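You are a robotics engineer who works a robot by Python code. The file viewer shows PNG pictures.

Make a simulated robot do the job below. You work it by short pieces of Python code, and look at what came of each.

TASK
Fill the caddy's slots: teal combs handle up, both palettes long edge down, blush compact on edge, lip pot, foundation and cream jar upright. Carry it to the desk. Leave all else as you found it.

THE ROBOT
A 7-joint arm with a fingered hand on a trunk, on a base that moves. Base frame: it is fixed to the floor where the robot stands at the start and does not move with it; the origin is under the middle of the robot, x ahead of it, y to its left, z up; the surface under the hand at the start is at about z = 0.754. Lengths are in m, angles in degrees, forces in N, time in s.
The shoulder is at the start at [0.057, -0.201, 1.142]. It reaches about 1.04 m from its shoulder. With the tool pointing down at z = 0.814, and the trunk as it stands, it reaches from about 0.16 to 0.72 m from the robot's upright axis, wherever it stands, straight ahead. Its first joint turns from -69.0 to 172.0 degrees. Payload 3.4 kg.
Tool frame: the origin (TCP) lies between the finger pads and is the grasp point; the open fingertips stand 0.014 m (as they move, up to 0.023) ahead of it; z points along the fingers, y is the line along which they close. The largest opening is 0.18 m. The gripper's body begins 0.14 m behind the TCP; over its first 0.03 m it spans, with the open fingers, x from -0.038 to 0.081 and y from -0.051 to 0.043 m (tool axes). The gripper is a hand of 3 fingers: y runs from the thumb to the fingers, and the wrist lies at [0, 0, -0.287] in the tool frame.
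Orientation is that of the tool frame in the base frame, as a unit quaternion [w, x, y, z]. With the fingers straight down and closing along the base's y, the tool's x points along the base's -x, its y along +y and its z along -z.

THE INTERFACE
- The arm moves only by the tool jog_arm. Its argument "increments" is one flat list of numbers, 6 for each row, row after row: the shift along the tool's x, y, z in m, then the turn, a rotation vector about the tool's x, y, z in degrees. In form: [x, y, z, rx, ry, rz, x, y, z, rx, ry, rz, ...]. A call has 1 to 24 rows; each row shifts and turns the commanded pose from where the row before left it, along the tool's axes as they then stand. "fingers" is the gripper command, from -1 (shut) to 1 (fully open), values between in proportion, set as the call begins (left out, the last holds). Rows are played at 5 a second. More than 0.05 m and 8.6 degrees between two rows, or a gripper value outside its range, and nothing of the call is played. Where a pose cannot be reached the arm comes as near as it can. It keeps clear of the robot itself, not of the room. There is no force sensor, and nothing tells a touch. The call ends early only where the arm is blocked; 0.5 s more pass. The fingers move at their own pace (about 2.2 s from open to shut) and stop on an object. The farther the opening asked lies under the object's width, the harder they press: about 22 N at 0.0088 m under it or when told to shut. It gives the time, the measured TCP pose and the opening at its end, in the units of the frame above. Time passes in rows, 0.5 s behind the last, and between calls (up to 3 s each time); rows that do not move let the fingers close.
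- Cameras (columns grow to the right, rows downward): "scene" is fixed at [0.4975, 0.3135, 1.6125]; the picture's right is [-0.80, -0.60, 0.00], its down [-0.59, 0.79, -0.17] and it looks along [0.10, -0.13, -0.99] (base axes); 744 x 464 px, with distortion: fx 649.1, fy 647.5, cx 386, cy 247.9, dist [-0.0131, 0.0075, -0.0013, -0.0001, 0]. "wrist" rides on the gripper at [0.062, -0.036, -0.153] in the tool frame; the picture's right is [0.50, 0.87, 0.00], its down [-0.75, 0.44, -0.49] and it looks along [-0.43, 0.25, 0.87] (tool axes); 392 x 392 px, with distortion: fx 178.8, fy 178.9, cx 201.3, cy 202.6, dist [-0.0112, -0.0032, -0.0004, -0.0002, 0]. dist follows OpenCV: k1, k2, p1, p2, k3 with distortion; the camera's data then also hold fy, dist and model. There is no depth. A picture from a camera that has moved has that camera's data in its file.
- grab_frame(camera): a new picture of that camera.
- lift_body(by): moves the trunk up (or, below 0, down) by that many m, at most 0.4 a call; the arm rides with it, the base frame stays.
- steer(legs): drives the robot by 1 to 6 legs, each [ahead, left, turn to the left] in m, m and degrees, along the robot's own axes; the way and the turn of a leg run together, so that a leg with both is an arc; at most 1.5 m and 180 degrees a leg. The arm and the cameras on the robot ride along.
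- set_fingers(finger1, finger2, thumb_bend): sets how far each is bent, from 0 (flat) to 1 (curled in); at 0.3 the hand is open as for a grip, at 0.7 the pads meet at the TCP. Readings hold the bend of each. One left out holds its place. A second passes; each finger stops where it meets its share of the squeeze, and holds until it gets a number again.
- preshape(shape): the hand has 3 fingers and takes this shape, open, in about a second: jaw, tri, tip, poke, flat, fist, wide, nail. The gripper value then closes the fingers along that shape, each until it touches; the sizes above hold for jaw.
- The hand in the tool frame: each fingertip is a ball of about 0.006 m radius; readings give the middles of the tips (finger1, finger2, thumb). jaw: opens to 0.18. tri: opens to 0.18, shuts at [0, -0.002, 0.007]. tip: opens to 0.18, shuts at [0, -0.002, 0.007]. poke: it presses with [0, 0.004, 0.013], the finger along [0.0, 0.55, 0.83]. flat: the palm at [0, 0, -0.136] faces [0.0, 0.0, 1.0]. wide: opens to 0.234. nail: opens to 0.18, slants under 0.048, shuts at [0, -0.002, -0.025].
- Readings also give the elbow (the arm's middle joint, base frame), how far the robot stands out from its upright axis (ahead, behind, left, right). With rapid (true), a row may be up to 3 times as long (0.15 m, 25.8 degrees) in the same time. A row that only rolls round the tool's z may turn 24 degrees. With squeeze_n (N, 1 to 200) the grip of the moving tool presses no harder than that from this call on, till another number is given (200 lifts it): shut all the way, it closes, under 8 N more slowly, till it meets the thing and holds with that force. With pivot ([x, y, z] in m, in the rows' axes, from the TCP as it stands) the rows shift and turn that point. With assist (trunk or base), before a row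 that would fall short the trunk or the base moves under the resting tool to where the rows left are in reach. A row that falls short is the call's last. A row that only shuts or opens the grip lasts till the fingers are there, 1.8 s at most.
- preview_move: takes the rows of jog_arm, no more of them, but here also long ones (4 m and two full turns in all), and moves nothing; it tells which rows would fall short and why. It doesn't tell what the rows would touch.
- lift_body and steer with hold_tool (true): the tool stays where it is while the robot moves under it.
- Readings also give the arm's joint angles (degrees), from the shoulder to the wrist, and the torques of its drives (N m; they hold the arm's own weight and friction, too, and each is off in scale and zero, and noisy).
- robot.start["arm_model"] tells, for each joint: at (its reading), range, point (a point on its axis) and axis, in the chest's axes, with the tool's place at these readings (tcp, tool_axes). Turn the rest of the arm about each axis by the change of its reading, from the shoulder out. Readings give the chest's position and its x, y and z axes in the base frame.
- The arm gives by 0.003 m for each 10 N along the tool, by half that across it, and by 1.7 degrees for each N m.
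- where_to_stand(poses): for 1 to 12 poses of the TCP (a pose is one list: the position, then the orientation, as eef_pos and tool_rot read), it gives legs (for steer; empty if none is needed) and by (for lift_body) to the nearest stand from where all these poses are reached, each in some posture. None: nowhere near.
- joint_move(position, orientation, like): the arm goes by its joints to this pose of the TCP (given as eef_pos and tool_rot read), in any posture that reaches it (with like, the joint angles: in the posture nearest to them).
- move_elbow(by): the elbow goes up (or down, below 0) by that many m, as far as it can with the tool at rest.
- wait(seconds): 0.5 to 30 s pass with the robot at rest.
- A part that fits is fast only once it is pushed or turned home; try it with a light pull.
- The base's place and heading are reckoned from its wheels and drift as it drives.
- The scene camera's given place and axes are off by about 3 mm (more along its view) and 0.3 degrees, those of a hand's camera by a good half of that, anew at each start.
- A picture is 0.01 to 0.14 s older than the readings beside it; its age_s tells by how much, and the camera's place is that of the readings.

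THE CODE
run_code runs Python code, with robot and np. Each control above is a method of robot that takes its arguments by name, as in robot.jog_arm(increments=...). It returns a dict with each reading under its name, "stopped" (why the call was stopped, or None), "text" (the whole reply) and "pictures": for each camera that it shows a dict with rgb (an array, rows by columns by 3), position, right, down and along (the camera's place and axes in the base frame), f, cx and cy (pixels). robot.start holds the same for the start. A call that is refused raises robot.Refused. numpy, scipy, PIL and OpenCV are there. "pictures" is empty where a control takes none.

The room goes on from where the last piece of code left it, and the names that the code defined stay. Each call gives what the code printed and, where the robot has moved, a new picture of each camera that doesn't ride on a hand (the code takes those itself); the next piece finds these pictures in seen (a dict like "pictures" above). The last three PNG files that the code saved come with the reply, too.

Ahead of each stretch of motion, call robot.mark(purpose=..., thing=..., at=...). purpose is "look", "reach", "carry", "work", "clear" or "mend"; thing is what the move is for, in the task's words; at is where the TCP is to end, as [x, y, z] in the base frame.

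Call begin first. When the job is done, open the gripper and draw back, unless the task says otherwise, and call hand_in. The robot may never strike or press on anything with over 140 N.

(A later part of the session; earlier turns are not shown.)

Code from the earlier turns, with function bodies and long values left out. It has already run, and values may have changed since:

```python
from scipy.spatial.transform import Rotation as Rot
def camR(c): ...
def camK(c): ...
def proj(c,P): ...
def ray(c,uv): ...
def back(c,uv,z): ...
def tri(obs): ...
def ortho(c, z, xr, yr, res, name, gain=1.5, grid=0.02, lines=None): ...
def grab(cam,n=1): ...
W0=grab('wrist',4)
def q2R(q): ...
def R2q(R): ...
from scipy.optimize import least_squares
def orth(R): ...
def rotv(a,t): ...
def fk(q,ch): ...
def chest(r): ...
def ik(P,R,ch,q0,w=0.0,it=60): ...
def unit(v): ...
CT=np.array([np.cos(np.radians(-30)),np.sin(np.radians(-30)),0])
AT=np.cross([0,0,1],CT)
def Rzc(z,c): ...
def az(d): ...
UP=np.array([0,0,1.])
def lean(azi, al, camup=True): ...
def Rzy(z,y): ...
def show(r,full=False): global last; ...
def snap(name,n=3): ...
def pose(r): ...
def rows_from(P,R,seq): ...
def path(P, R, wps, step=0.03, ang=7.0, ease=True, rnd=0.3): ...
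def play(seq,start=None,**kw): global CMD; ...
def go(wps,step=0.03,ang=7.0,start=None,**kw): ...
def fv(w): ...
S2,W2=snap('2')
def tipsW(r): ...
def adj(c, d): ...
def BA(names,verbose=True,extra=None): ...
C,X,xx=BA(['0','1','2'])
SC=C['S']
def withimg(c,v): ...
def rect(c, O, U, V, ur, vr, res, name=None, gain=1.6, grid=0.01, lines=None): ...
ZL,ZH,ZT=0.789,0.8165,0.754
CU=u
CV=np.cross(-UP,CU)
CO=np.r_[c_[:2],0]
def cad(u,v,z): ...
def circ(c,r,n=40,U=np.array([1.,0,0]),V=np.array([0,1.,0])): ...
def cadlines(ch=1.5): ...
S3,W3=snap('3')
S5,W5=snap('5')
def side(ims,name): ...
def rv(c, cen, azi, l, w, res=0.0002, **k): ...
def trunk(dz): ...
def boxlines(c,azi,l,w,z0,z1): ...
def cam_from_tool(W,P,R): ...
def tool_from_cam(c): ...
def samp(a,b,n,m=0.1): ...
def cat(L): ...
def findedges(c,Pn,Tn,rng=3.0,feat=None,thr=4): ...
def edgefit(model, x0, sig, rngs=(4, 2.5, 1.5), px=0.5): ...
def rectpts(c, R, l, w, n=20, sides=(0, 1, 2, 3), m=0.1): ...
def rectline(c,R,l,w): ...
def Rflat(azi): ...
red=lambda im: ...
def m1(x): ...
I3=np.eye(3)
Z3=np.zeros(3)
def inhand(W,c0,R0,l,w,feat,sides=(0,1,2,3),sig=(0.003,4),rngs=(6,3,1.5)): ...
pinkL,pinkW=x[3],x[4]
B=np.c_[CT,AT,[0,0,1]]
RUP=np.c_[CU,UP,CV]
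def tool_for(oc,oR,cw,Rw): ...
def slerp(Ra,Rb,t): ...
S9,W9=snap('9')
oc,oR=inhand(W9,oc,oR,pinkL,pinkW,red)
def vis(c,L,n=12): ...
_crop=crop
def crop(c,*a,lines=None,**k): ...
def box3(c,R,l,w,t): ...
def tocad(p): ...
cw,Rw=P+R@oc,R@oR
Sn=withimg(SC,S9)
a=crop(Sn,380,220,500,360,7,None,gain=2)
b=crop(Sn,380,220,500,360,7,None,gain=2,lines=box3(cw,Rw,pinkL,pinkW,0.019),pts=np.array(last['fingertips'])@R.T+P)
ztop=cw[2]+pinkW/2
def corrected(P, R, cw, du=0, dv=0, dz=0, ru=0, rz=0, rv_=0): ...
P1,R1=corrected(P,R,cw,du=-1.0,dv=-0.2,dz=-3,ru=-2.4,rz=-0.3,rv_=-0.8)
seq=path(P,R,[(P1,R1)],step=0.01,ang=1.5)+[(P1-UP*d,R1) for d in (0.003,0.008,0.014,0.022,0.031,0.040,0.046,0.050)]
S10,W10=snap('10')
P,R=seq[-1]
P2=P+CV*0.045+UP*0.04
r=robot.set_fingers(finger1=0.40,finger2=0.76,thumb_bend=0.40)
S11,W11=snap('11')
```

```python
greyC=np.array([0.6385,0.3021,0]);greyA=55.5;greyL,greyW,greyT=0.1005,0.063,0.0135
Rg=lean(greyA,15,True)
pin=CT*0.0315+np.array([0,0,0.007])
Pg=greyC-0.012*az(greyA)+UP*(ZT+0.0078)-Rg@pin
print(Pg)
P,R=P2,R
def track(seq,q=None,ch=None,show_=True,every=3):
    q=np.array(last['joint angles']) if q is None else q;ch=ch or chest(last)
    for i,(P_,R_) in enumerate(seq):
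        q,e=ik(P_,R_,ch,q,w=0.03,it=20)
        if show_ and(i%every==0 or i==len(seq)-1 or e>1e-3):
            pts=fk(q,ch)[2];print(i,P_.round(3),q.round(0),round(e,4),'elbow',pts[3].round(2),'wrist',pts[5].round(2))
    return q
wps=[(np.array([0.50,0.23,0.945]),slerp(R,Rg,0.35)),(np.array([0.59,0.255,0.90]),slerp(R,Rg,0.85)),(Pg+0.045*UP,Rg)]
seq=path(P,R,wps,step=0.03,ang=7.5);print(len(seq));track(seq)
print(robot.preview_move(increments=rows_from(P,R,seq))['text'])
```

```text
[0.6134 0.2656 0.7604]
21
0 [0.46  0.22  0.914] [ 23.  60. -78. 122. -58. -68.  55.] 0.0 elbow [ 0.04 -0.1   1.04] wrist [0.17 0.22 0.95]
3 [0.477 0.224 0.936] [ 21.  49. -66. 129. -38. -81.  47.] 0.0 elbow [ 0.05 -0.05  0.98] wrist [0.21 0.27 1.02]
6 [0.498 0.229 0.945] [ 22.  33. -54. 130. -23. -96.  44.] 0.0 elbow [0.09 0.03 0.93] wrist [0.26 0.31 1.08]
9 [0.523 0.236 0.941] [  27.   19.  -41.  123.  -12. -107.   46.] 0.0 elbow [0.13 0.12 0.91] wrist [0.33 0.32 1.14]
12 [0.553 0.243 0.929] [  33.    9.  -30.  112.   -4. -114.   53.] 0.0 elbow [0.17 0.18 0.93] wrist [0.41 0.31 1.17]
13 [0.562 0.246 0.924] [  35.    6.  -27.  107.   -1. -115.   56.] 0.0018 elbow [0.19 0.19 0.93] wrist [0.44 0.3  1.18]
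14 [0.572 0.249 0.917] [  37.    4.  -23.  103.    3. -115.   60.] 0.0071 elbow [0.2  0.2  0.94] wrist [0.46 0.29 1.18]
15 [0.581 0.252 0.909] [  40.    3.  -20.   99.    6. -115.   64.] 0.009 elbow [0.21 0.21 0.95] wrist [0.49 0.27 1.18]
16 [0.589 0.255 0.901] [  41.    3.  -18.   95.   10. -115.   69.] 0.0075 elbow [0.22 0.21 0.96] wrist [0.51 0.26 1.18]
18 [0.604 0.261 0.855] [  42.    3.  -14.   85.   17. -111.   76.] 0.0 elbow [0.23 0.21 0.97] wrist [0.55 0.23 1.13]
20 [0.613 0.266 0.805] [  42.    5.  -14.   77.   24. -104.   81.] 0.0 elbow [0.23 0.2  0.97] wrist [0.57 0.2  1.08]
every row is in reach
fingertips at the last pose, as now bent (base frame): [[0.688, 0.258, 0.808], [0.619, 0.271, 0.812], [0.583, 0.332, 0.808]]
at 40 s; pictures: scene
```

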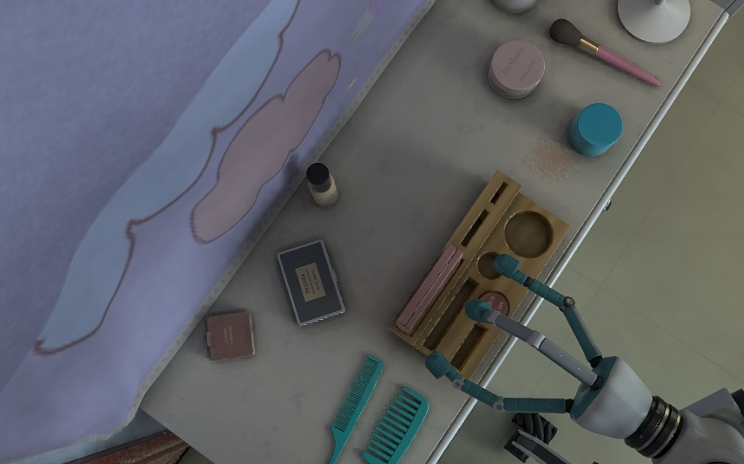

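```python
def onplane(c,uv,O,N):
    d=ray(c,uv)[0];o=np.array(c['position']);return o+d*((O-o)@N)/(d@N)
Pt,Rt=pose(last);FAZ=[30,150,270]
for nm,f,uv in[('f1 PIP',0,(498.5,406.5)),('f1 DIP',0,(457.5,383.5)),('f1 MCP',0,(570,403)),('th PIP',2,(568.5,301.5)),('th MCP',2,(597,361))]:
    N=Rt@az(FAZ[f]+90);p=onplane(SC,uv,Pt+N*0.007*np.sign(N[2]),N);t=Rt.T@(p-Pt);print(nm,round(t@az(FAZ[f]),4),round(t[2],4))
for nm,W,uv,f in[('b.57 PIP',W2,(321.3,178.7),0),('b.57 DIP',W2,(269,158.5),0),('b.3 PIP',W0,(348.5,173.7),0),('b.3 DIP',W0,(321,136.5),0),('b.63 DIP',W3,(253,166.5),0)]:
    N=az(FAZ[f]-90);t=onplane(cam_from_tool(W,Z3,I3),uv,N*0.007,N);print(nm,round(t@az(FAZ[f]),4),round(t[2],4))
for nm,uv in[('b.76 PIP',(536,337.5)),('b.76 DIP',(494,316))]:
    p,e=tri([(SC,uv),(W11,(203,280.5) if 'PIP' in nm else (203,222))]);t=Rt.T@(p-Pt);print(nm,t@az(150),t[2],e)
# lip pot top
print(tri([(SC,(493.3,307.3)),(W5,(215.3,159.7))]))
crop(W10,40,20,200,110,9,'c1.png',gain=2,lines=[circ(cad(97.7,93.2,0.801),0.0182),circ(cad(97.7,93.2,0.787),0.0215)])
```

```text
f1 PIP 0.0799 -0.0822
f1 DIP 0.0855 -0.0318
f1 MCP 0.0286 -0.1392
th PIP 0.0761 -0.0835
th MCP 0.0251 -0.1393
b.57 PIP 0.0689 -0.0745
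b.57 DIP 0.0602 -0.0249
b.3 PIP 0.0776 -0.0796
b.3 DIP 0.0929 -0.0321
b.63 DIP 0.048 -0.0244
b.76 PIP 0.04178593616592355 -0.06824063127260017 [array([-1.8,  1.6]), array([-3.1,  1.1])]
b.76 DIP 0.02153424106786183 -0.022688148760627483 [array([-0.8,  1. ]), array([-1.4,  0.3])]
(array([0.4296, 0.1888, 0.791 ]), [array([-0.1, -0.4]), array([ 0.3, -0.1])])
at 40 s; pictures: c1.png
```

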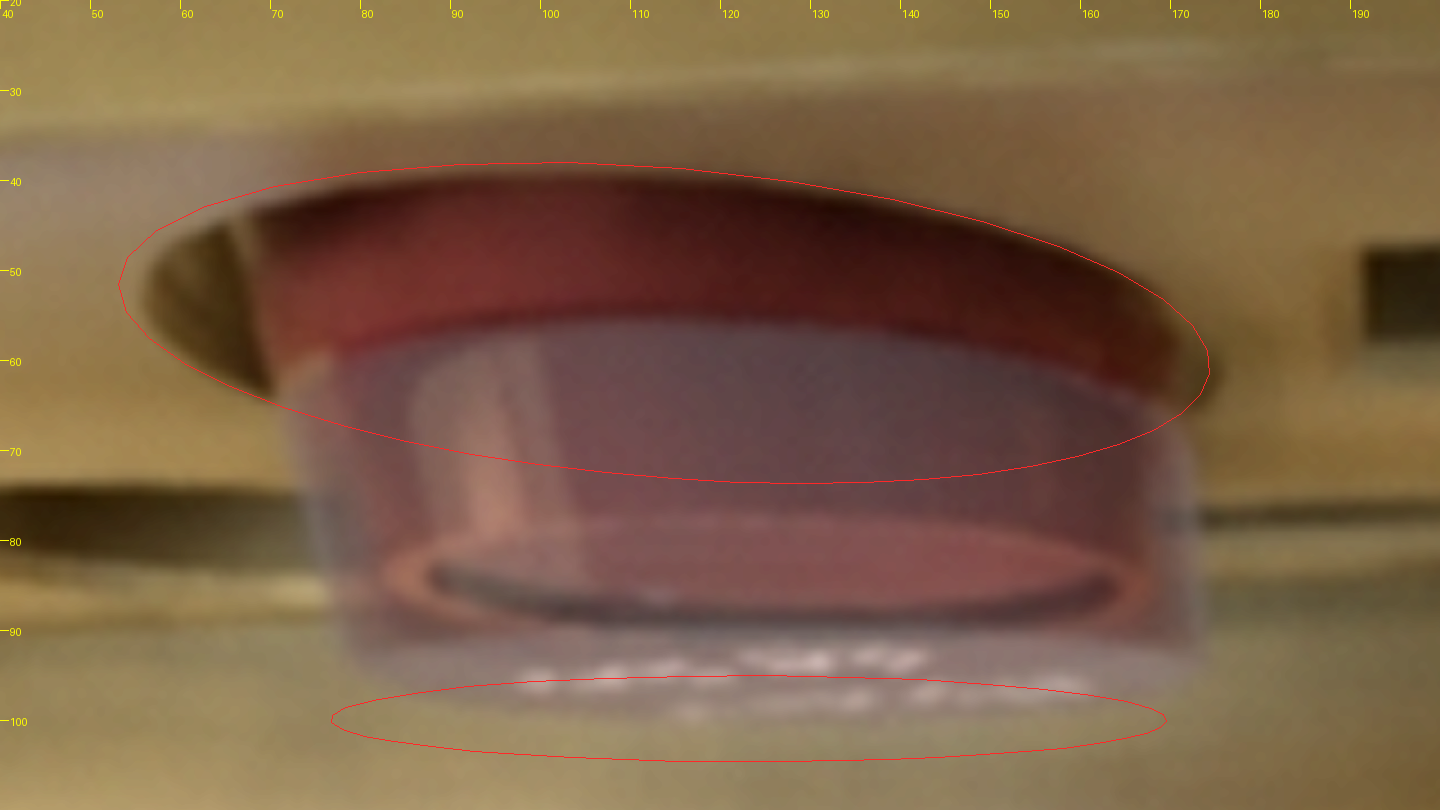

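```python
BB=[0.3,0.4,0.57,0.63,0.7,0.76,0.85]
TIP=np.array([[0.096,0.007],[0.0735,0.007],[0.0355,0.007],[0.022,0.007],[0.006,0.007],[-0.0113,-0.0035],[-0.033,-0.024]])
DIP=np.array([[0.094,-0.031],[0.085,-0.031],[0.060,-0.026],[0.048,-0.024],[0.034,-0.023],[0.0215,-0.023],[0.003,-0.026]])
PIP=np.array([[0.080,-0.082],[0.078,-0.081],[0.069,-0.076],[0.063,-0.073],[0.055,-0.070],[0.047,-0.068],[0.036,-0.066]])
def handsph(b):
    S=[];N=[]
    for f in range(3):
        g=lambda T:(lambda r,z:az(FAZ[f])*r+UP*z)(np.interp(b[f],BB,T[:,0]),np.interp(b[f],BB,T[:,1]))
        t,d,p,m=g(TIP),g(DIP),g(PIP),az(FAZ[f])*0.026-UP*0.145
        ax=unit(d-t);out=np.cross(az(FAZ[f]+90),-ax);out*=np.sign(out@az(FAZ[f])+0.3*out[2])
        S.append(np.r_[t,0.0065]);N.append('tip%d'%f)
        for s in(0.008,0.014):S.append(np.r_[t+ax*s+out*0.005,0.012]);N.append('pad%d'%f)
        for s in np.linspace(0.6,1,3):S.append(np.r_[t+(d-t)*s,0.007]);N.append('dist%d'%f)
        for s in np.linspace(0.2,1,5):S.append(np.r_[d+(p-d)*s,0.009]);N.append('mid%d'%f)
        for s in np.linspace(0.15,1,6):S.append(np.r_[p+(m-p)*s,0.009]);N.append('prox%d'%f)
    for a in range(0,360,30):S.append(np.r_[az(a)*0.033-UP*0.149,0.012]);N.append('palm')
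    for z,r_ in[(-0.175,0.04),(-0.21,0.035),(-0.25,0.045),(-0.287,0.062)]:S.append([0,0,z,r_]);N.append('body')
    S.append(np.r_[CT*0.073-UP*0.162,0.02]);N.append('cam')
    return np.array(S),N
def sdbox(p,c,R,h):
    q=np.abs((p-c)@R)-h;return np.linalg.norm(np.maximum(q,0),axis=1)+np.minimum(q.max(1),0)
def sdcyl(p,c,r,z0,z1):
    q=np.c_[np.hypot(p[:,0]-c[0],p[:,1]-c[1])-r,np.abs(p[:,2]-(z0+z1)/2)-(z1-z0)/2];return np.linalg.norm(np.maximum(q,0),axis=1)+np.minimum(q.max(1),0)
def cbox(u0,u1,v0,v1,z0,z1):
    c=cad((u0+u1)/2,(v0+v1)/2,(z0+z1)/2);R=np.c_[CU,CV,UP];h=np.array([(u1-u0)/2000,(v1-v0)/2000,(z1-z0)/2]);return lambda p:sdbox(p,c,R,h)
def fbox(c,azi,l,w,t): return lambda p:sdbox(p,np.array([c[0],c[1],ZT+t/2]),Rflat(azi),np.array([l/2,w/2,t/2]))
blushC=np.array([0.6787,0.4197,0]);blushA=44.3
OB={'table':cbox(-268,800,-210,147,0.6,ZT),'wall':lambda p:(cad(0,-204,0)-p)@(-CV),'hi':cbox(0,242.6,0,37.5,ZT,ZH),'low':cbox(0,242.6,37.5,119.3,ZT,ZL),
 'pink':cbox(8,120,7,28,ZH,0.865),'lip':lambda p:sdcyl(p,cad(97.7,93.2,0),0.0185,ZL,0.801),
 'fou':lambda p:sdcyl(p,(0.697,0.1953),0.016,ZT,0.862),'jar':lambda p:sdcyl(p,(0.455,-0.083),0.03,ZT,0.812),'powder':lambda p:sdcyl(p,(0.592,-0.097),0.037,ZT,0.80),
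 'grey':fbox(greyC,greyA,greyL,greyW,greyT),'blush':fbox(blushC,blushA,0.058,0.056,0.0135)}
def clear(seq,b,held=None,skip=(),thr=0.02):
    S,N=handsph(b)
    if held is not None:S=np.vstack([S,np.c_[held,np.zeros(len(held))]]);N=N+['held']*len(held)
    best={}
    for i,(P_,R_) in enumerate(seq):
        p=S[:,:3]@R_.T+P_
        for k,f in OB.items():
            if k in skip:continue
            d=f(p)-S[:,3];j=d.argmin()
            if k not in best or d[j]<best[k][0]:best[k]=(d[j],i,N[j])
    print('clear:',{k:(round(v[0]*1000,1),v[1],v[2]) for k,v in best.items() if v[0]<thr})
print(back(SC,(141,407),ZT),tocad(back(SC,(141,407),ZT)),tocad(back(SC,(300,177),ZT)),tocad(back(SC,(436,0),ZT)),tocad(X['star']))
clear(seq,[0.4,0.76,0.4])
wps=[(np.array([0.485,0.23,0.965]),slerp(R,Rg,0.35)),(np.array([0.58,0.255,0.925]),slerp(R,Rg,0.85)),(Pg+0.045*UP,Rg)]
seq=path(P,R,wps,step=0.03,ang=7.5);print(len(seq));clear(seq,[0.4,0.76,0.4]);clear([(Pg,Rg)],[0.4,0.74,0.4])
print(robot.preview_move(increments=rows_from(P,R,seq))['text'])
```

```text
[0.7156 0.5622 0.754 ] [-265.9986 -204.4645    0.754 ] [ 100.6501 -216.994     0.754 ] [ 424.3818 -211.8996    0.754 ] [ 230.4107 -217.6921    0.8183]
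clear: {'wall': (np.float64(19.6), 20, 'pad0'), 'pink': (np.float64(8.1), 12, 'pad2')}
22
clear: {'wall': (np.float64(19.6), 21, 'pad0')}
clear: {'table': (np.float64(-5.9), 0, 'pad1'), 'wall': (np.float64(19.6), 0, 'pad0'), 'grey': (np.float64(0.9), 0, 'tip1')}
every row is in reach
fingertips at the last pose, as now bent (base frame): [[0.688, 0.258, 0.808], [0.62, 0.271, 0.812], [0.583, 0.332, 0.808]]
at 40 s; pictures: scene
```

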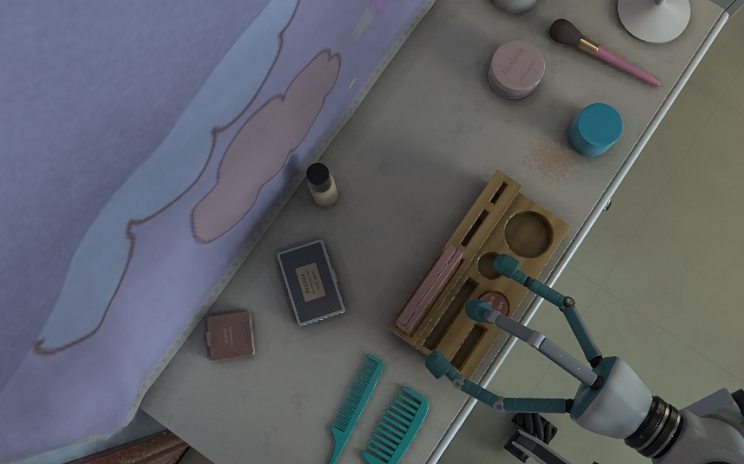

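```python
robot.mark(purpose='reach',thing='grey palette',at=[float(x) for x in Pg])
r=robot.set_fingers(finger2=0.85);show(r)
r=play(seq,start=(P,R))
S12,W12=snap('12')
Pc,Rc=tool_from_cam(W12);print(Pc,np.degrees(Rot.from_matrix(Rc@Rg.T).as_rotvec()))
crop(W12,0,0,392,392,3.5,'c1.png',gain=1.8,grid=20,lines=cadlines()+box3(greyC+UP*(ZT+greyT),Rflat(greyA),greyL,greyW,greyT))
```

```text
t 40.7 pos [0.4566, 0.2184, 0.9082] q [0.648, 0.188, 0.711, 0.195] w 0.1138 stopped None
  joints [24.2, 61.4, -80.7, 120.3, -61.7, -67.5, 56.1] elbow [0.0372, -0.1013, 1.0451] base [-0.0745, 0.4254, -0.1]
  bend [0.4, 0.85, 0.4] tips [[0.064, 0.0364, 0.0065], [0.0261, -0.0152, -0.0254], [0.0004, -0.0739, 0.0067]]
t 45.9 pos [0.614, 0.2637, 0.8041] q [-0.09, 0.968, 0.216, 0.097] w 0.1138 stopped None
  joints [47.9, 24.1, -39.9, 83.3, 50.3, -92.7, 99.5] elbow [0.2299, 0.0855, 1.0061] base [-0.0745, 0.4254, -0.1]
  bend [0.4, 0.85, 0.4] tips [[0.064, 0.0364, 0.0065], [0.0272, -0.0147, -0.0268], [0.0004, -0.0739, 0.0067]]
  err mm [ 0.6 -1.9 -1.3] deg [ 0.2  -0.05 -0.33] rows 22
[0.6143 0.2637 0.8048] [-0.1357 -0.264  -0.1187]
at 46 s; pictures: scene, c1.png
```

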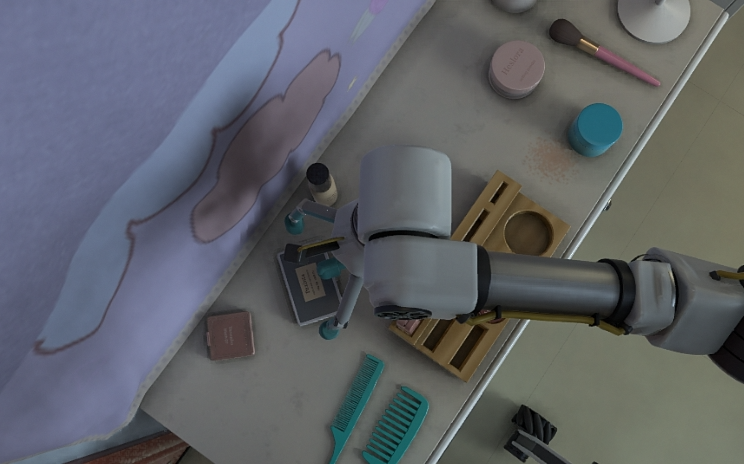

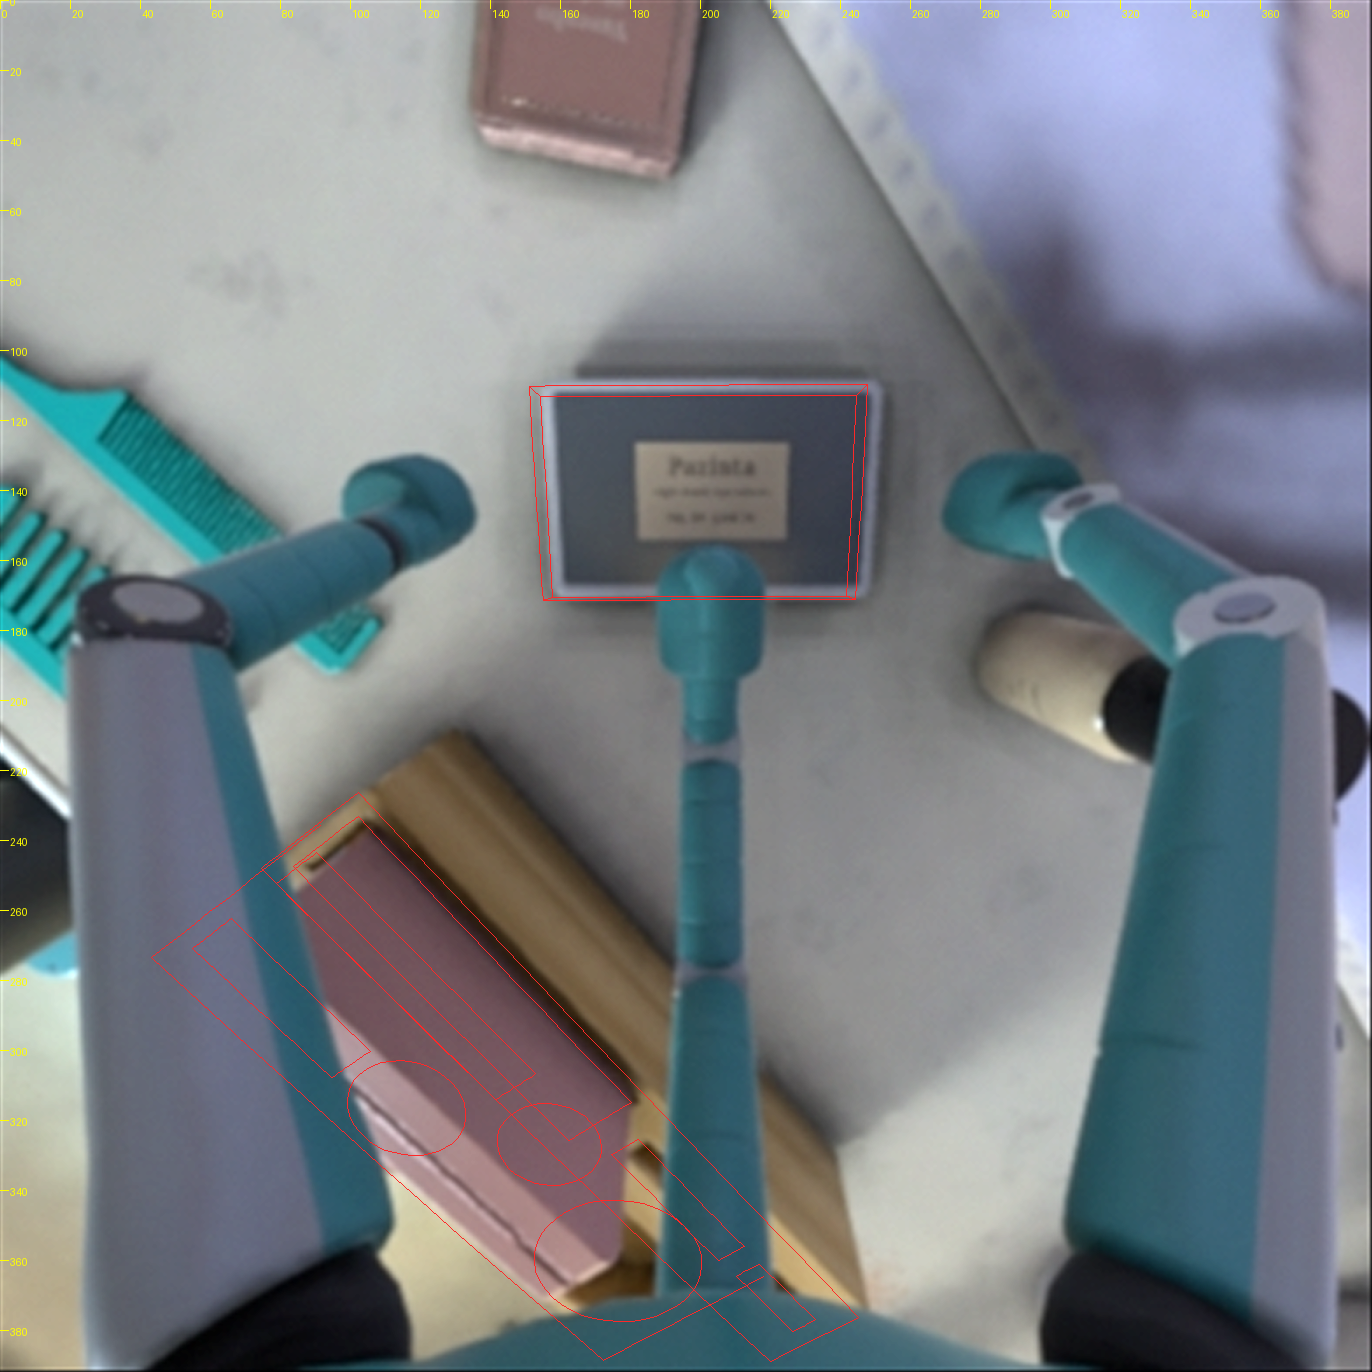

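```python
gray=lambda im: im.mean(2)
def greypts(c,R,d,mask=None):
    p,t=cat([rectpts(c,R,d[0],d[1]),rectpts(c,R,d[2],d[3],n=12)])
    return p,t
def m1(x):
    c=np.array([x[0],x[1],x[2]]);return [(SC,*greypts(c,Rflat(x[3]),x[4:]),gray),(C['1'],*rectpts(c,Rflat(x[3]),x[6],x[7],n=8),gray)]
gx=edgefit(m1,[0.6385,0.3021,0.768,55.5,0.094,0.0565,0.0463,0.0285],[.002,.002,.002,1,.002,.002,.002,.002],rngs=(1.5,1,1));print(gx)
def fit_tool(W,c0,R0,ptsfn,feat,sig,rngs=(3,1.5,1)):
    ct=cam_from_tool(W,Z3,I3)
    f=lambda x:(c0+x[:3],Rot.from_rotvec(np.radians(x[3:])).as_matrix()@R0)
    x=edgefit(lambda x:[(ct,*ptsfn(*f(x)),feat)],np.zeros(6),[sig[0]]*3+[sig[1]]*3,rngs)
    print(' shift mm',(x[:3]*1000).round(1),'rot',x[3:].round(2));return f(x)
Pn,Rn=seq[-1]
c0=Rn.T@(np.r_[gx[:3]]-Pn)+0.001*AT;R0=Rn.T@Rflat(gx[3])
oc,oR=fit_tool(W12,c0,R0,lambda c,R:greypts(c,R,gx[4:]),gray,(0.002,0.4))
Rt=Rflat(gx[3])@oR.T;Pt=gx[:3]-Rt@oc
print('true tool',Pt,np.degrees(Rot.from_matrix(Rt@Rg.T).as_rotvec()),'with nominal R',gx[:3]-Rn@oc)
crop(cam_from_tool(W12,Z3,I3),130,90,280,200,9,'c1.png',gain=1.8,lines=[rectline(oc,oR,gx[4],gx[5]),rectline(oc,oR,gx[6],gx[7])])
```

```text
fit: n 160 median px 0.06
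[ 0.6387  0.3019  0.7695 55.1564  0.0945  0.0567  0.0461  0.0281]
fit: n 120 median px 0.1
 shift mm [ 2.2 -0.7  1.5] rot [ 0.04 -0.05 -0.14]
true tool [0.6106 0.2645 0.8063] [ 0.0036 -0.0285 -0.1456] with nominal R [0.6107 0.2644 0.8063]
at 46 s; pictures: c1.png
```

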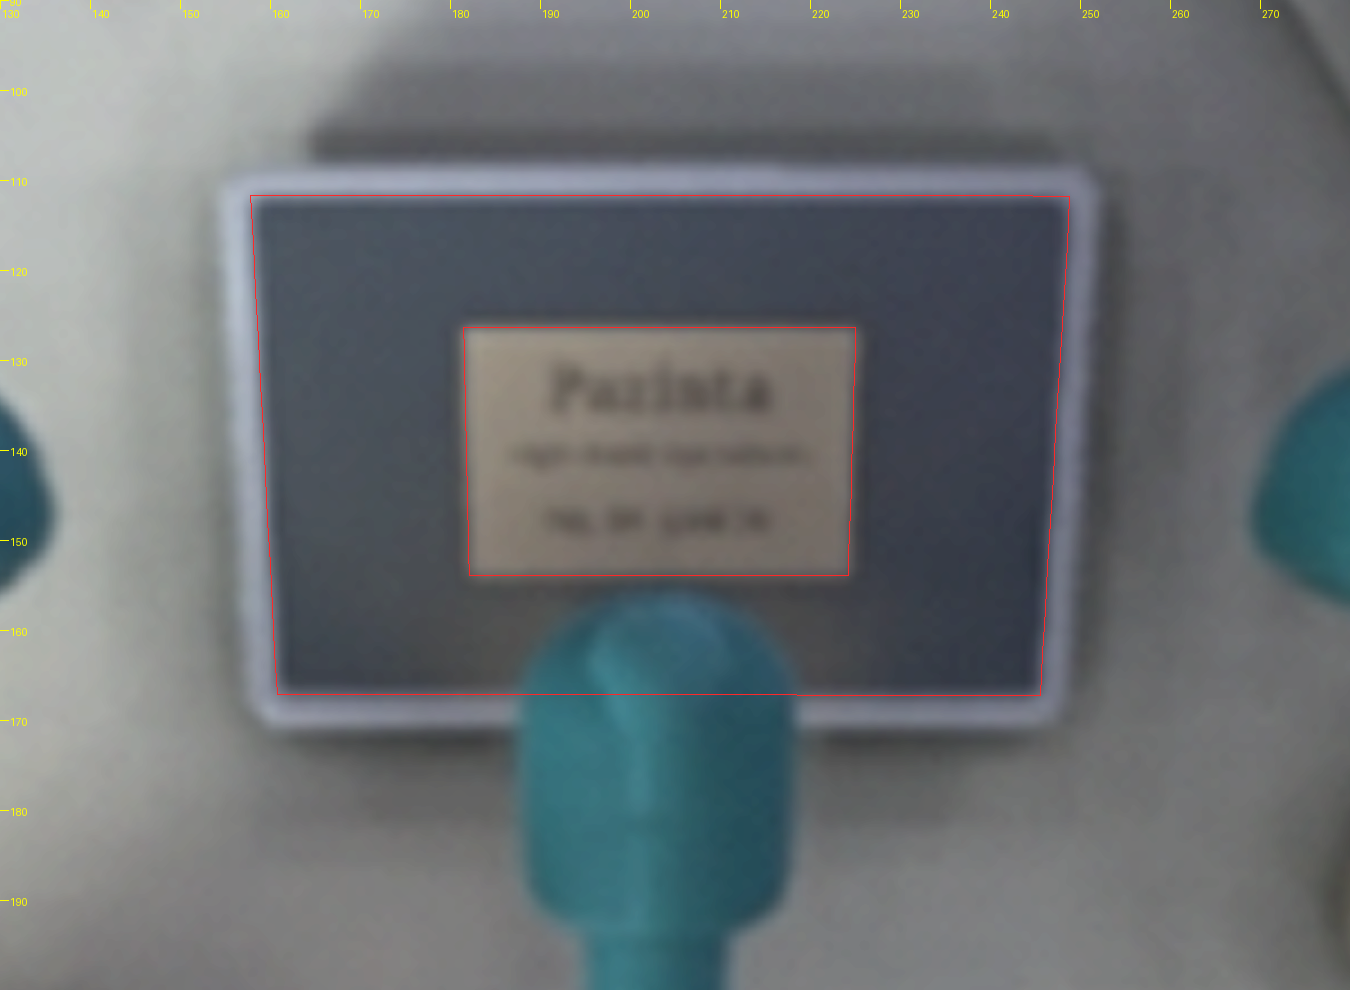

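```python
Pt=np.array([0.6107,0.2644,0.8063]);Pg2=np.array([Pg[0]+0.0003,Pg[1]-0.0003,0.8063-0.0437])
r=go([(Pg2+0.022*UP,Rg),(Pg2,Rg)],start=(Pt,Rg),step=0.016)
r=robot.set_fingers(finger1=0.55,thumb_bend=0.55);show(r)
S13,W13=snap('13')
Pp=cad(59.7,54.5,0.835)
robot.mark(purpose='carry',thing='grey palette',at=[float(x) for x in Pp])
r=go([(Pg2+0.03*UP,Rg)],start=(Pg2,Rg),step=0.012)
S14,W14=snap('14')
c0=Rg.T@(gx[:3]-Pg2);R0=Rg.T@Rflat(gx[3])
oc,oR=fit_tool(W13,c0,R0,lambda c,R:greypts(c,R,gx[4:]),gray,(0.003,3),rngs=(5,3,1.5,1))
oc,oR=fit_tool(W14,oc,oR,lambda c,R:greypts(c,R,gx[4:]),gray,(0.003,3),rngs=(5,3,1.5,1))
side([crop(W13,100,70,310,220,4,None,gain=1.8),crop(cam_from_tool(W14,Z3,I3),100,70,310,220,4,None,gain=1.8,lines=[rectline(oc,oR,gx[4],gx[5]),rectline(oc,oR,gx[6],gx[7])])],'c1.png')
```

```text
t 47.2 pos [0.618, 0.2651, 0.7608] q [-0.091, 0.967, 0.216, 0.097] w 0.1138 stopped None
  joints [46.3, 22.5, -41.0, 78.4, 48.6, -87.9, 97.0] elbow [0.2229, 0.0956, 1.0007] base [-0.0745, 0.4254, -0.1]
  bend [0.4, 0.85, 0.4] tips [[0.064, 0.0364, 0.0065], [0.0272, -0.0147, -0.0268], [0.0004, -0.0739, 0.0067]]
  err mm [ 4.3 -0.2 -1.8] deg [ 0.33 -0.04 -0.3 ] rows 4
t 48.3 pos [0.618, 0.2649, 0.7613] q [-0.09, 0.967, 0.216, 0.098] w 0.0945 stopped None
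  joints [46.3, 22.6, -41.0, 78.5, 48.6, -87.8, 97.0] elbow [0.2227, 0.0954, 0.9981] base [-0.0745, 0.4254, -0.1]
  bend [0.44, 0.85, 0.47] tips [[0.0542, 0.0378, 0.0076], [0.0272, -0.0147, -0.0268], [0.0003, -0.0568, 0.0068]]
t 49.4 pos [0.616, 0.2656, 0.7911] q [-0.09, 0.968, 0.216, 0.097] w 0.094 stopped None
  joints [47.4, 23.1, -39.9, 81.5, 49.3, -91.5, 98.5] elbow [0.2293, 0.0915, 1.006] base [-0.0745, 0.4254, -0.1]
  bend [0.44, 0.85, 0.47] tips [[0.0542, 0.0378, 0.0076], [0.0272, -0.0147, -0.0268], [0.0, -0.0576, 0.0082]]
  err mm [ 2.3  0.3 -1.5] deg [ 0.2  -0.05 -0.33] rows 4
fit: n 46 median px 0.28
 shift mm [-4.   0.7 22. ] rot [ 7.86 -1.27  0.13]
fit: n 44 median px 0.19
 shift mm [-0.7  2.6  9.5] rot [ -1.59 -12.91   1.54]
at 49 s; pictures: scene, c1.png
```

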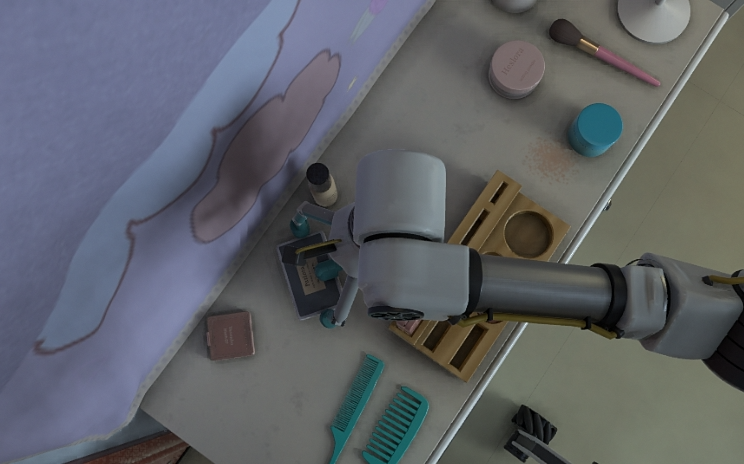

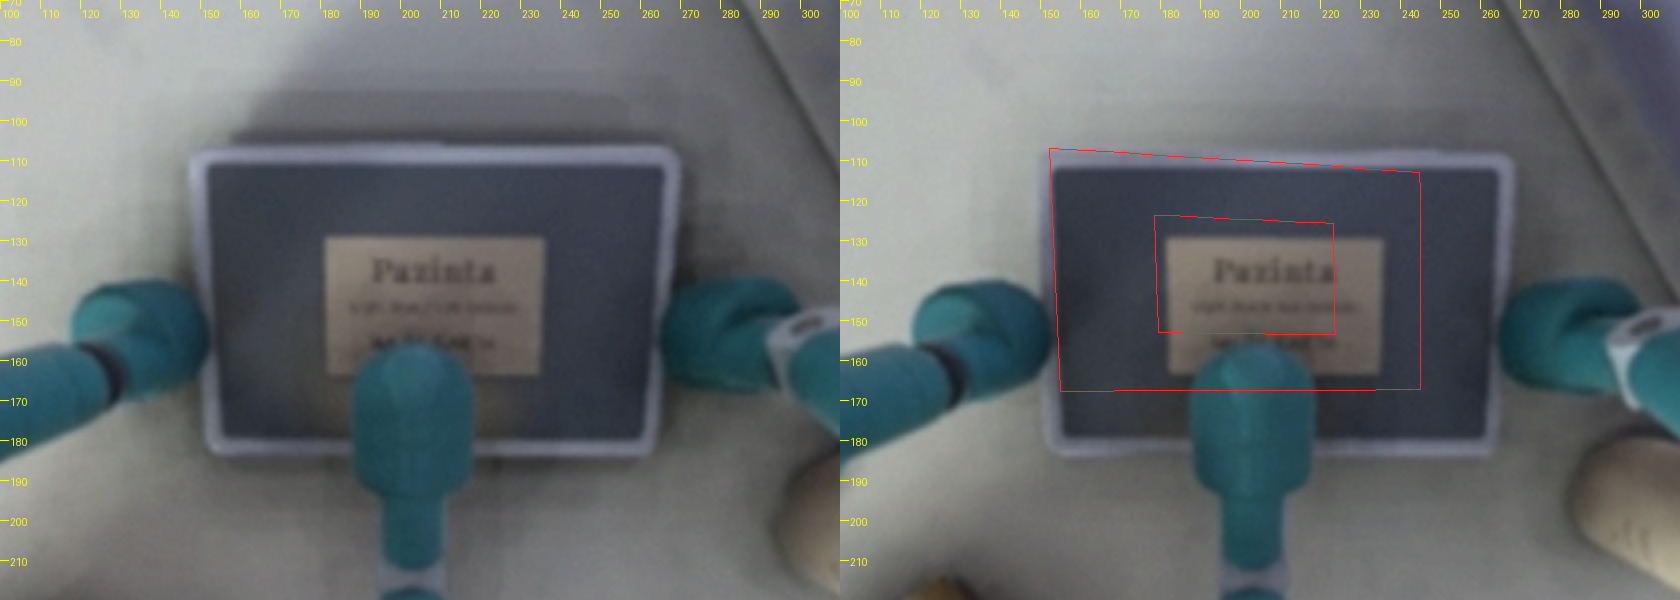

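```python
def pnp_rect(W,uv,l,w,c0,R0):
    ct=cam_from_tool(W,Z3,I3)
    f=lambda x:(c0+x[:3],Rot.from_rotvec(np.radians(x[3:])).as_matrix()@R0)
    s=least_squares(lambda x:np.r_[(proj(ct,rectline(*f(x),l,w)[:4])-uv).ravel(),x[3:]/10],np.zeros(6),x_scale=[.001]*3+[1]*3);return f(s.x)
oc,oR=pnp_rect(W14,np.array([(155.3,179.8),(260.5,179.8),(264.5,112),(153,112)]),gx[4],gx[5],c0,R0)
oc,oR=fit_tool(W14,oc,oR,lambda c,R:greypts(c,R,gx[4:]),gray,(0.003,3),rngs=(1.5,1))
print('vs plan',(B.T@(oc-c0)*1000).round(1),np.degrees(Rot.from_matrix(R0.T@oR).as_rotvec()))
oc13,oR13=fit_tool(W13,oc,oR,lambda c,R:greypts(c,R,gx[4:]),gray,(0.003,3),rngs=(2,1.5,1))
print('tips in palette frame',(np.array(last['fingertips'])-oc)@oR)
RUP2=np.c_[-CU,-UP,CV]
Ph,Rh=tool_for(oc,oR,cad(59.7,54.5+6.7,ZL+0.012+greyW/2),RUP2);print(Ph,Rh[:,2])
def heldbox(oc,oR,l,w,t): return np.vstack([np.linspace(a[i],a[i+1],8) for a in box3(oc,oR,l,w,t)[:2] for i in range(4)])
held=heldbox(oc,oR,greyL,greyW,greyT)
P=Pg2+0.03*UP
wps=[(np.array([0.605,0.265,0.87]),slerp(Rg,Rh,0.08)),(np.array([0.54,0.25,0.955]),slerp(Rg,Rh,0.45)),(np.array([0.463,0.232,0.92]),slerp(Rg,Rh,0.92)),(Ph+0.025*UP,Rh),(Ph,Rh)]
seq=path(P,Rg,wps,step=0.03,ang=7.3);print(len(seq));OB.pop('grey',None)
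clear(seq,[0.44,0.85,0.47],held);clear([(Ph-0.037*UP,Rh)],[0.44,0.85,0.47])
print(robot.preview_move(increments=rows_from(P,Rg,seq[:24]))['text'])
track(seq)
```

```text
fit: n 113 median px 0.09
 shift mm [ 0.4  0.  -0.9] rot [-0.07 -0.59  0.13]
vs plan [-6.6  6.3  1.1] [-4.555   0.0765  0.0865]
fit: n 111 median px 0.07
 shift mm [ 0.1 -0.3 -1.7] rot [2.27 3.65 0.05]
tips in palette frame [[ 0.0538 -0.0085 -0.0048]
 [-0.0052 -0.0176  0.0285]
 [-0.056  -0.0081 -0.0053]]
[0.4686 0.2219 0.8703] [ 0.9418  0.0324 -0.3347]
23
clear: {'hi': (np.float64(10.2), 21, 'held'), 'low': (np.float64(12.0), 22, 'held'), 'pink': (np.float64(16.2), 12, 'held'), 'lip': (np.float64(13.6), 22, 'held')}
clear: {'hi': (np.float64(13.1), 0, 'tip2'), 'low': (np.float64(-2.5), 0, 'pad0'), 'lip': (np.float64(6.1), 0, 'dist2')}
every row is in reach
fingertips at the last pose, as now bent (base frame): [[0.467, 0.283, 0.84], [0.436, 0.222, 0.849], [0.471, 0.173, 0.839]]
0 [0.612 0.265 0.813] [ 49.  24. -42.  84.  50. -93.  99.] 0.0 elbow [0.23 0.08 1.01] wrist [0.57 0.21 1.09]
3 [0.6   0.264 0.886] [ 56.  30. -50.  96.  51. -99.  98.] 0.0 elbow [0.25 0.05 1.05] wrist [0.54 0.25 1.17]
6 [0.574 0.259 0.931] [  61.   36.  -61.  109.   48. -101.   93.] 0.0 elbow [0.25 0.02 1.09] wrist [0.47 0.28 1.2 ]
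9 [0.544 0.251 0.954] [  66.   41.  -73.  122.   40. -102.   87.] 0.0 elbow [ 0.24 -0.01  1.11] wrist [0.4  0.31 1.2 ]
12 [0.515 0.246 0.952] [  65.   46.  -84.  132.   24. -101.   78.] 0.0 elbow [ 0.21 -0.03  1.11] wrist [0.33 0.31 1.16]
15 [0.484 0.241 0.943] [ 59.  51. -93. 137.   2. -97.  65.] 0.0 elbow [ 0.18 -0.06  1.1 ] wrist [0.26 0.3  1.11]
18 [0.464 0.235 0.926] [ 50.  58. -96. 137. -21. -85.  51.] 0.0 elbow [ 0.12 -0.09  1.08] wrist [0.21 0.26 1.05]
21 [0.469 0.222 0.883] [ 40.  64. -93. 126. -40. -67.  47.] 0.0 elbow [ 0.07 -0.11  1.08] wrist [0.2  0.21 0.98]
22 [0.469 0.222 0.87 ] [ 37.  63. -91. 124. -41. -66.  48.] 0.0 elbow [ 0.07 -0.11  1.07] wrist [0.2  0.21 0.97]
at 49 s; pictures: scene
```

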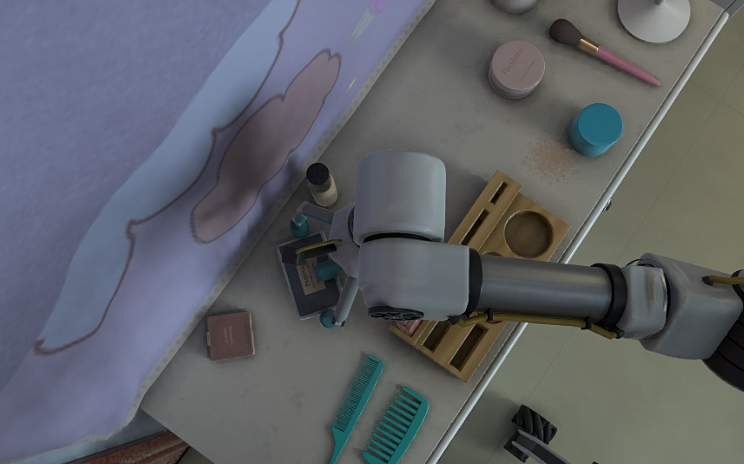

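```python
r=play(seq,start=(P,Rg))
S15,W15=snap('15')
oc_,oR_=fit_tool(W15,oc,oR,lambda c,R:greypts(c,R,gx[4:]),gray,(0.003,3),rngs=(2.5,1.5,1))
P,R=tool_from_cam(W15)
cw,Rw=P+R@oc_,R@oR_
print(tocad(cw),np.degrees(Rot.from_matrix(RUP.T@Rw@RUP2.T@RUP).as_rotvec()))
crop(W15,0,0,392,300,4,'c1.png',gain=1.8,grid=20,lines=cadlines()+[rectline(cw,Rw,gx[4],gx[5])])
Sn=withimg(SC,S15)
rect(Sn,CO+(cw[2]+greyW/2)*UP,CU,CV,(-0.03,0.15),(0.02,0.09),0.00012,'c2.png',gain=2)
```

```text
t 54.5 pos [0.4718, 0.2223, 0.8685] q [0.556, 0.2, 0.791, 0.16] w 0.094 stopped None
  joints [46.9, 62.1, -102.7, 124.1, -40.2, -69.3, 52.1] elbow [0.0935, -0.102, 1.0928] base [-0.0746, 0.4254, -0.1]
  bend [0.44, 0.85, 0.47] tips [[0.0533, 0.0368, 0.0072], [0.0272, -0.0147, -0.0268], [0.0, -0.0576, 0.0082]]
  err mm [ 3.2  0.4 -1.8] deg [ 0.49 -0.22 -0.28] rows 23
fit: n 106 median px 0.06
 shift mm [ 0.1  0.  -0.4] rot [2.58 2.94 0.04]
[58.2287 59.9729  0.8312] [-3.6132 -0.8194 -0.1841]
at 55 s; pictures: scene, c1.png, c2.png
```

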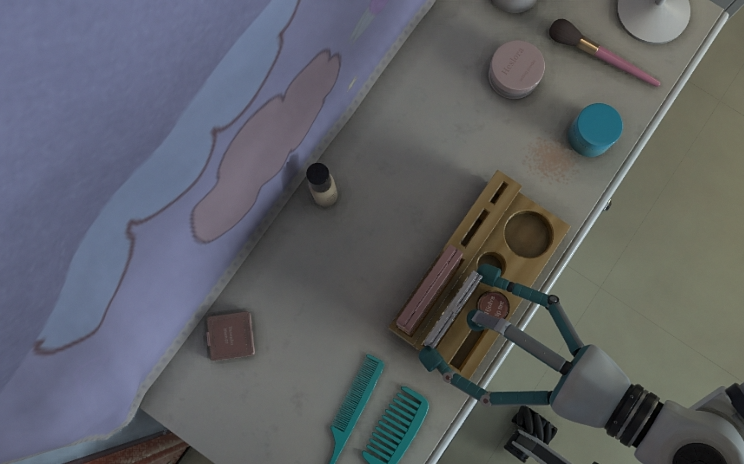

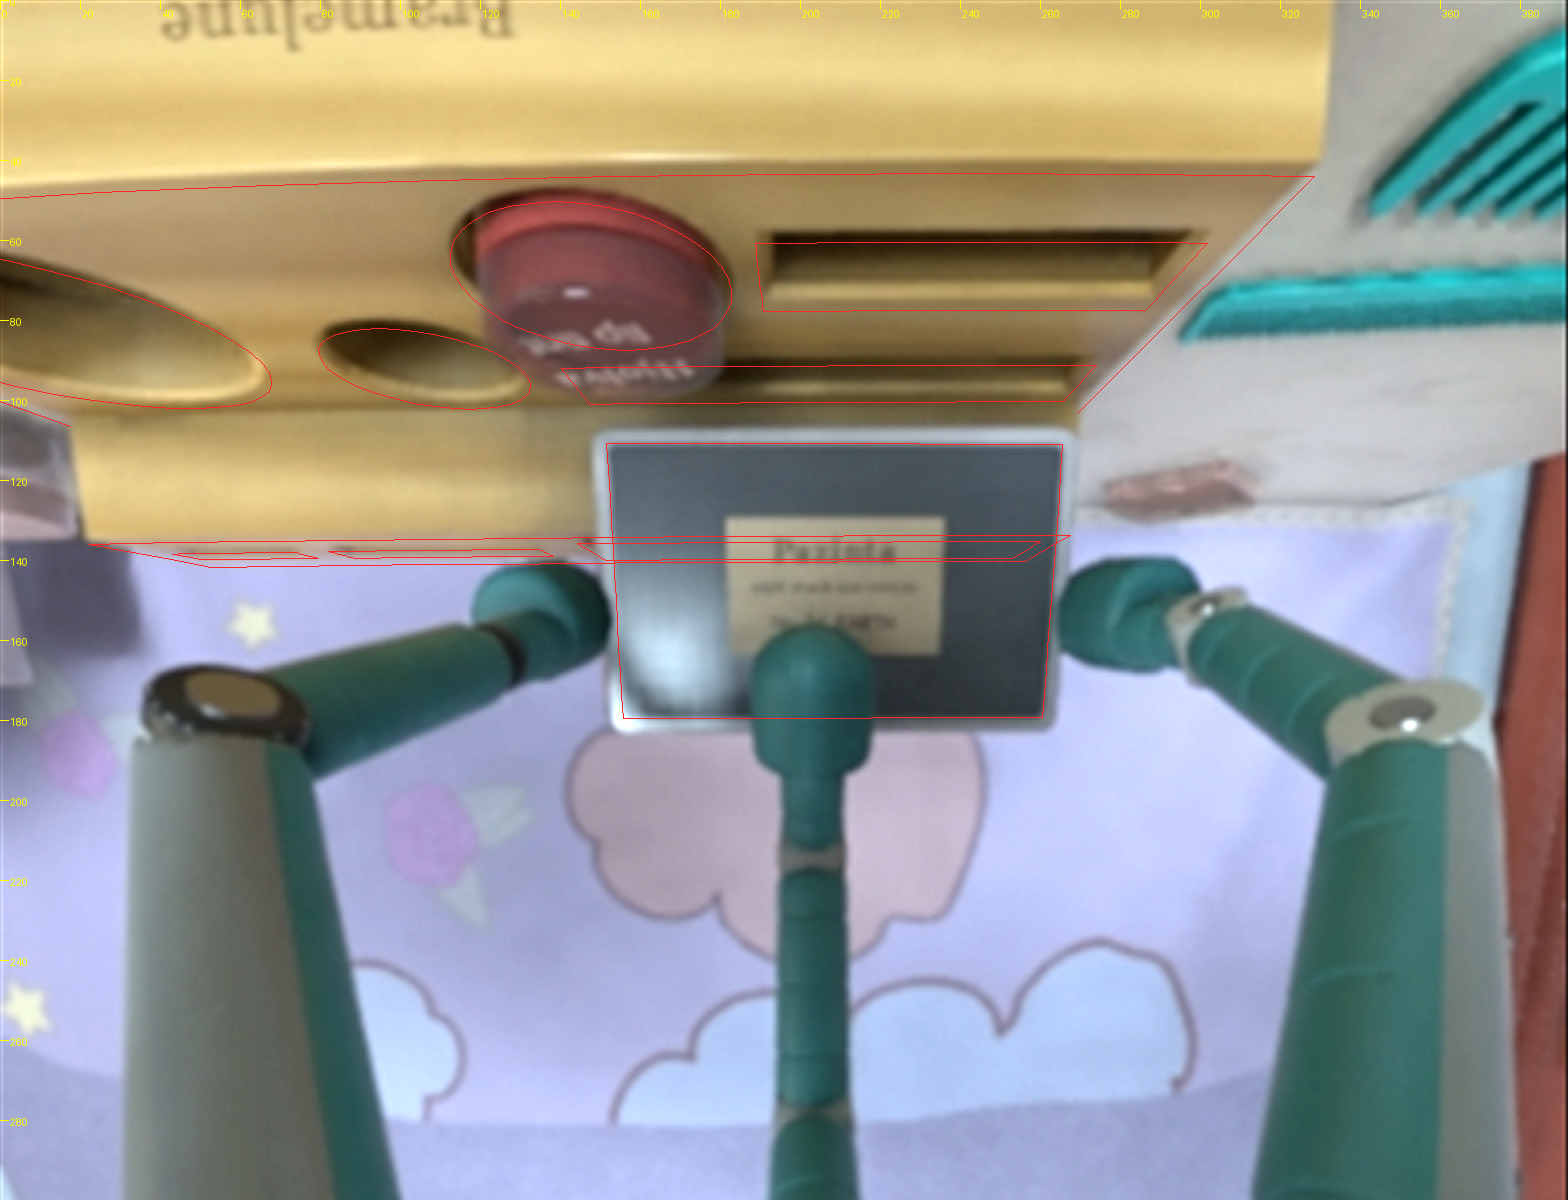

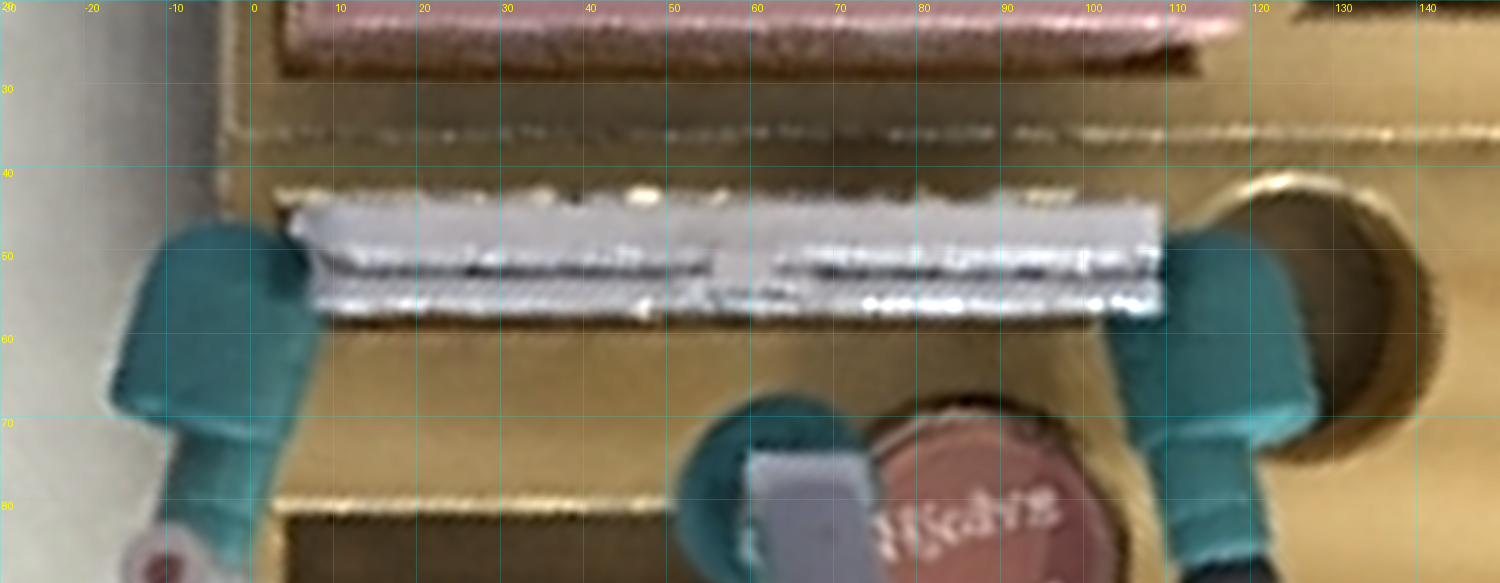

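```python
P1,R1=corrected(P,R,cw,du=1.3,dv=1.3,dz=-3,ru=3.6,rz=0.3,rv_=0.1)
seq=path(P,R,[(P1,R1)],step=0.01,ang=2)+[(P1-UP*d,R1) for d in (0.003,0.008,0.014,0.021,0.027,0.032)]
r=play(seq,start=(P,R))
S16,W16=snap('16')
_=fit_tool(W16,oc_,oR_,lambda c,R:rectpts(c,R,gx[4],gx[5],sides=(0,1,3)),gray,(0.003,3),rngs=(2.5,1.5,1))
crop(W16,0,40,392,260,4,'c1.png',gain=1.8,grid=20)
crop(withimg(SC,S16),380,220,560,400,6,'c0.png',gain=2,lines=cadlines())
```

```text
t 56.5 pos [0.469, 0.2214, 0.8345] q [0.58, 0.194, 0.774, 0.165] w 0.094 stopped None
  joints [42.7, 59.3, -103.0, 116.5, -48.7, -69.7, 58.3] elbow [0.0921, -0.0901, 1.0704] base [-0.0745, 0.4254, -0.1]
  bend [0.44, 0.85, 0.47] tips [[0.0533, 0.0368, 0.0072], [0.0272, -0.0147, -0.0268], [0.0, -0.0576, 0.0082]]
  err mm [ 2.6 -0.3  0.2] deg [-0.09  0.11 -0.46] rows 8
fit: n 38 median px 0.14
 shift mm [-1.  -2.8 -3.3] rot [-2.38 11.57 -3.6 ]
at 57 s; pictures: scene, c1.png, c0.png
```

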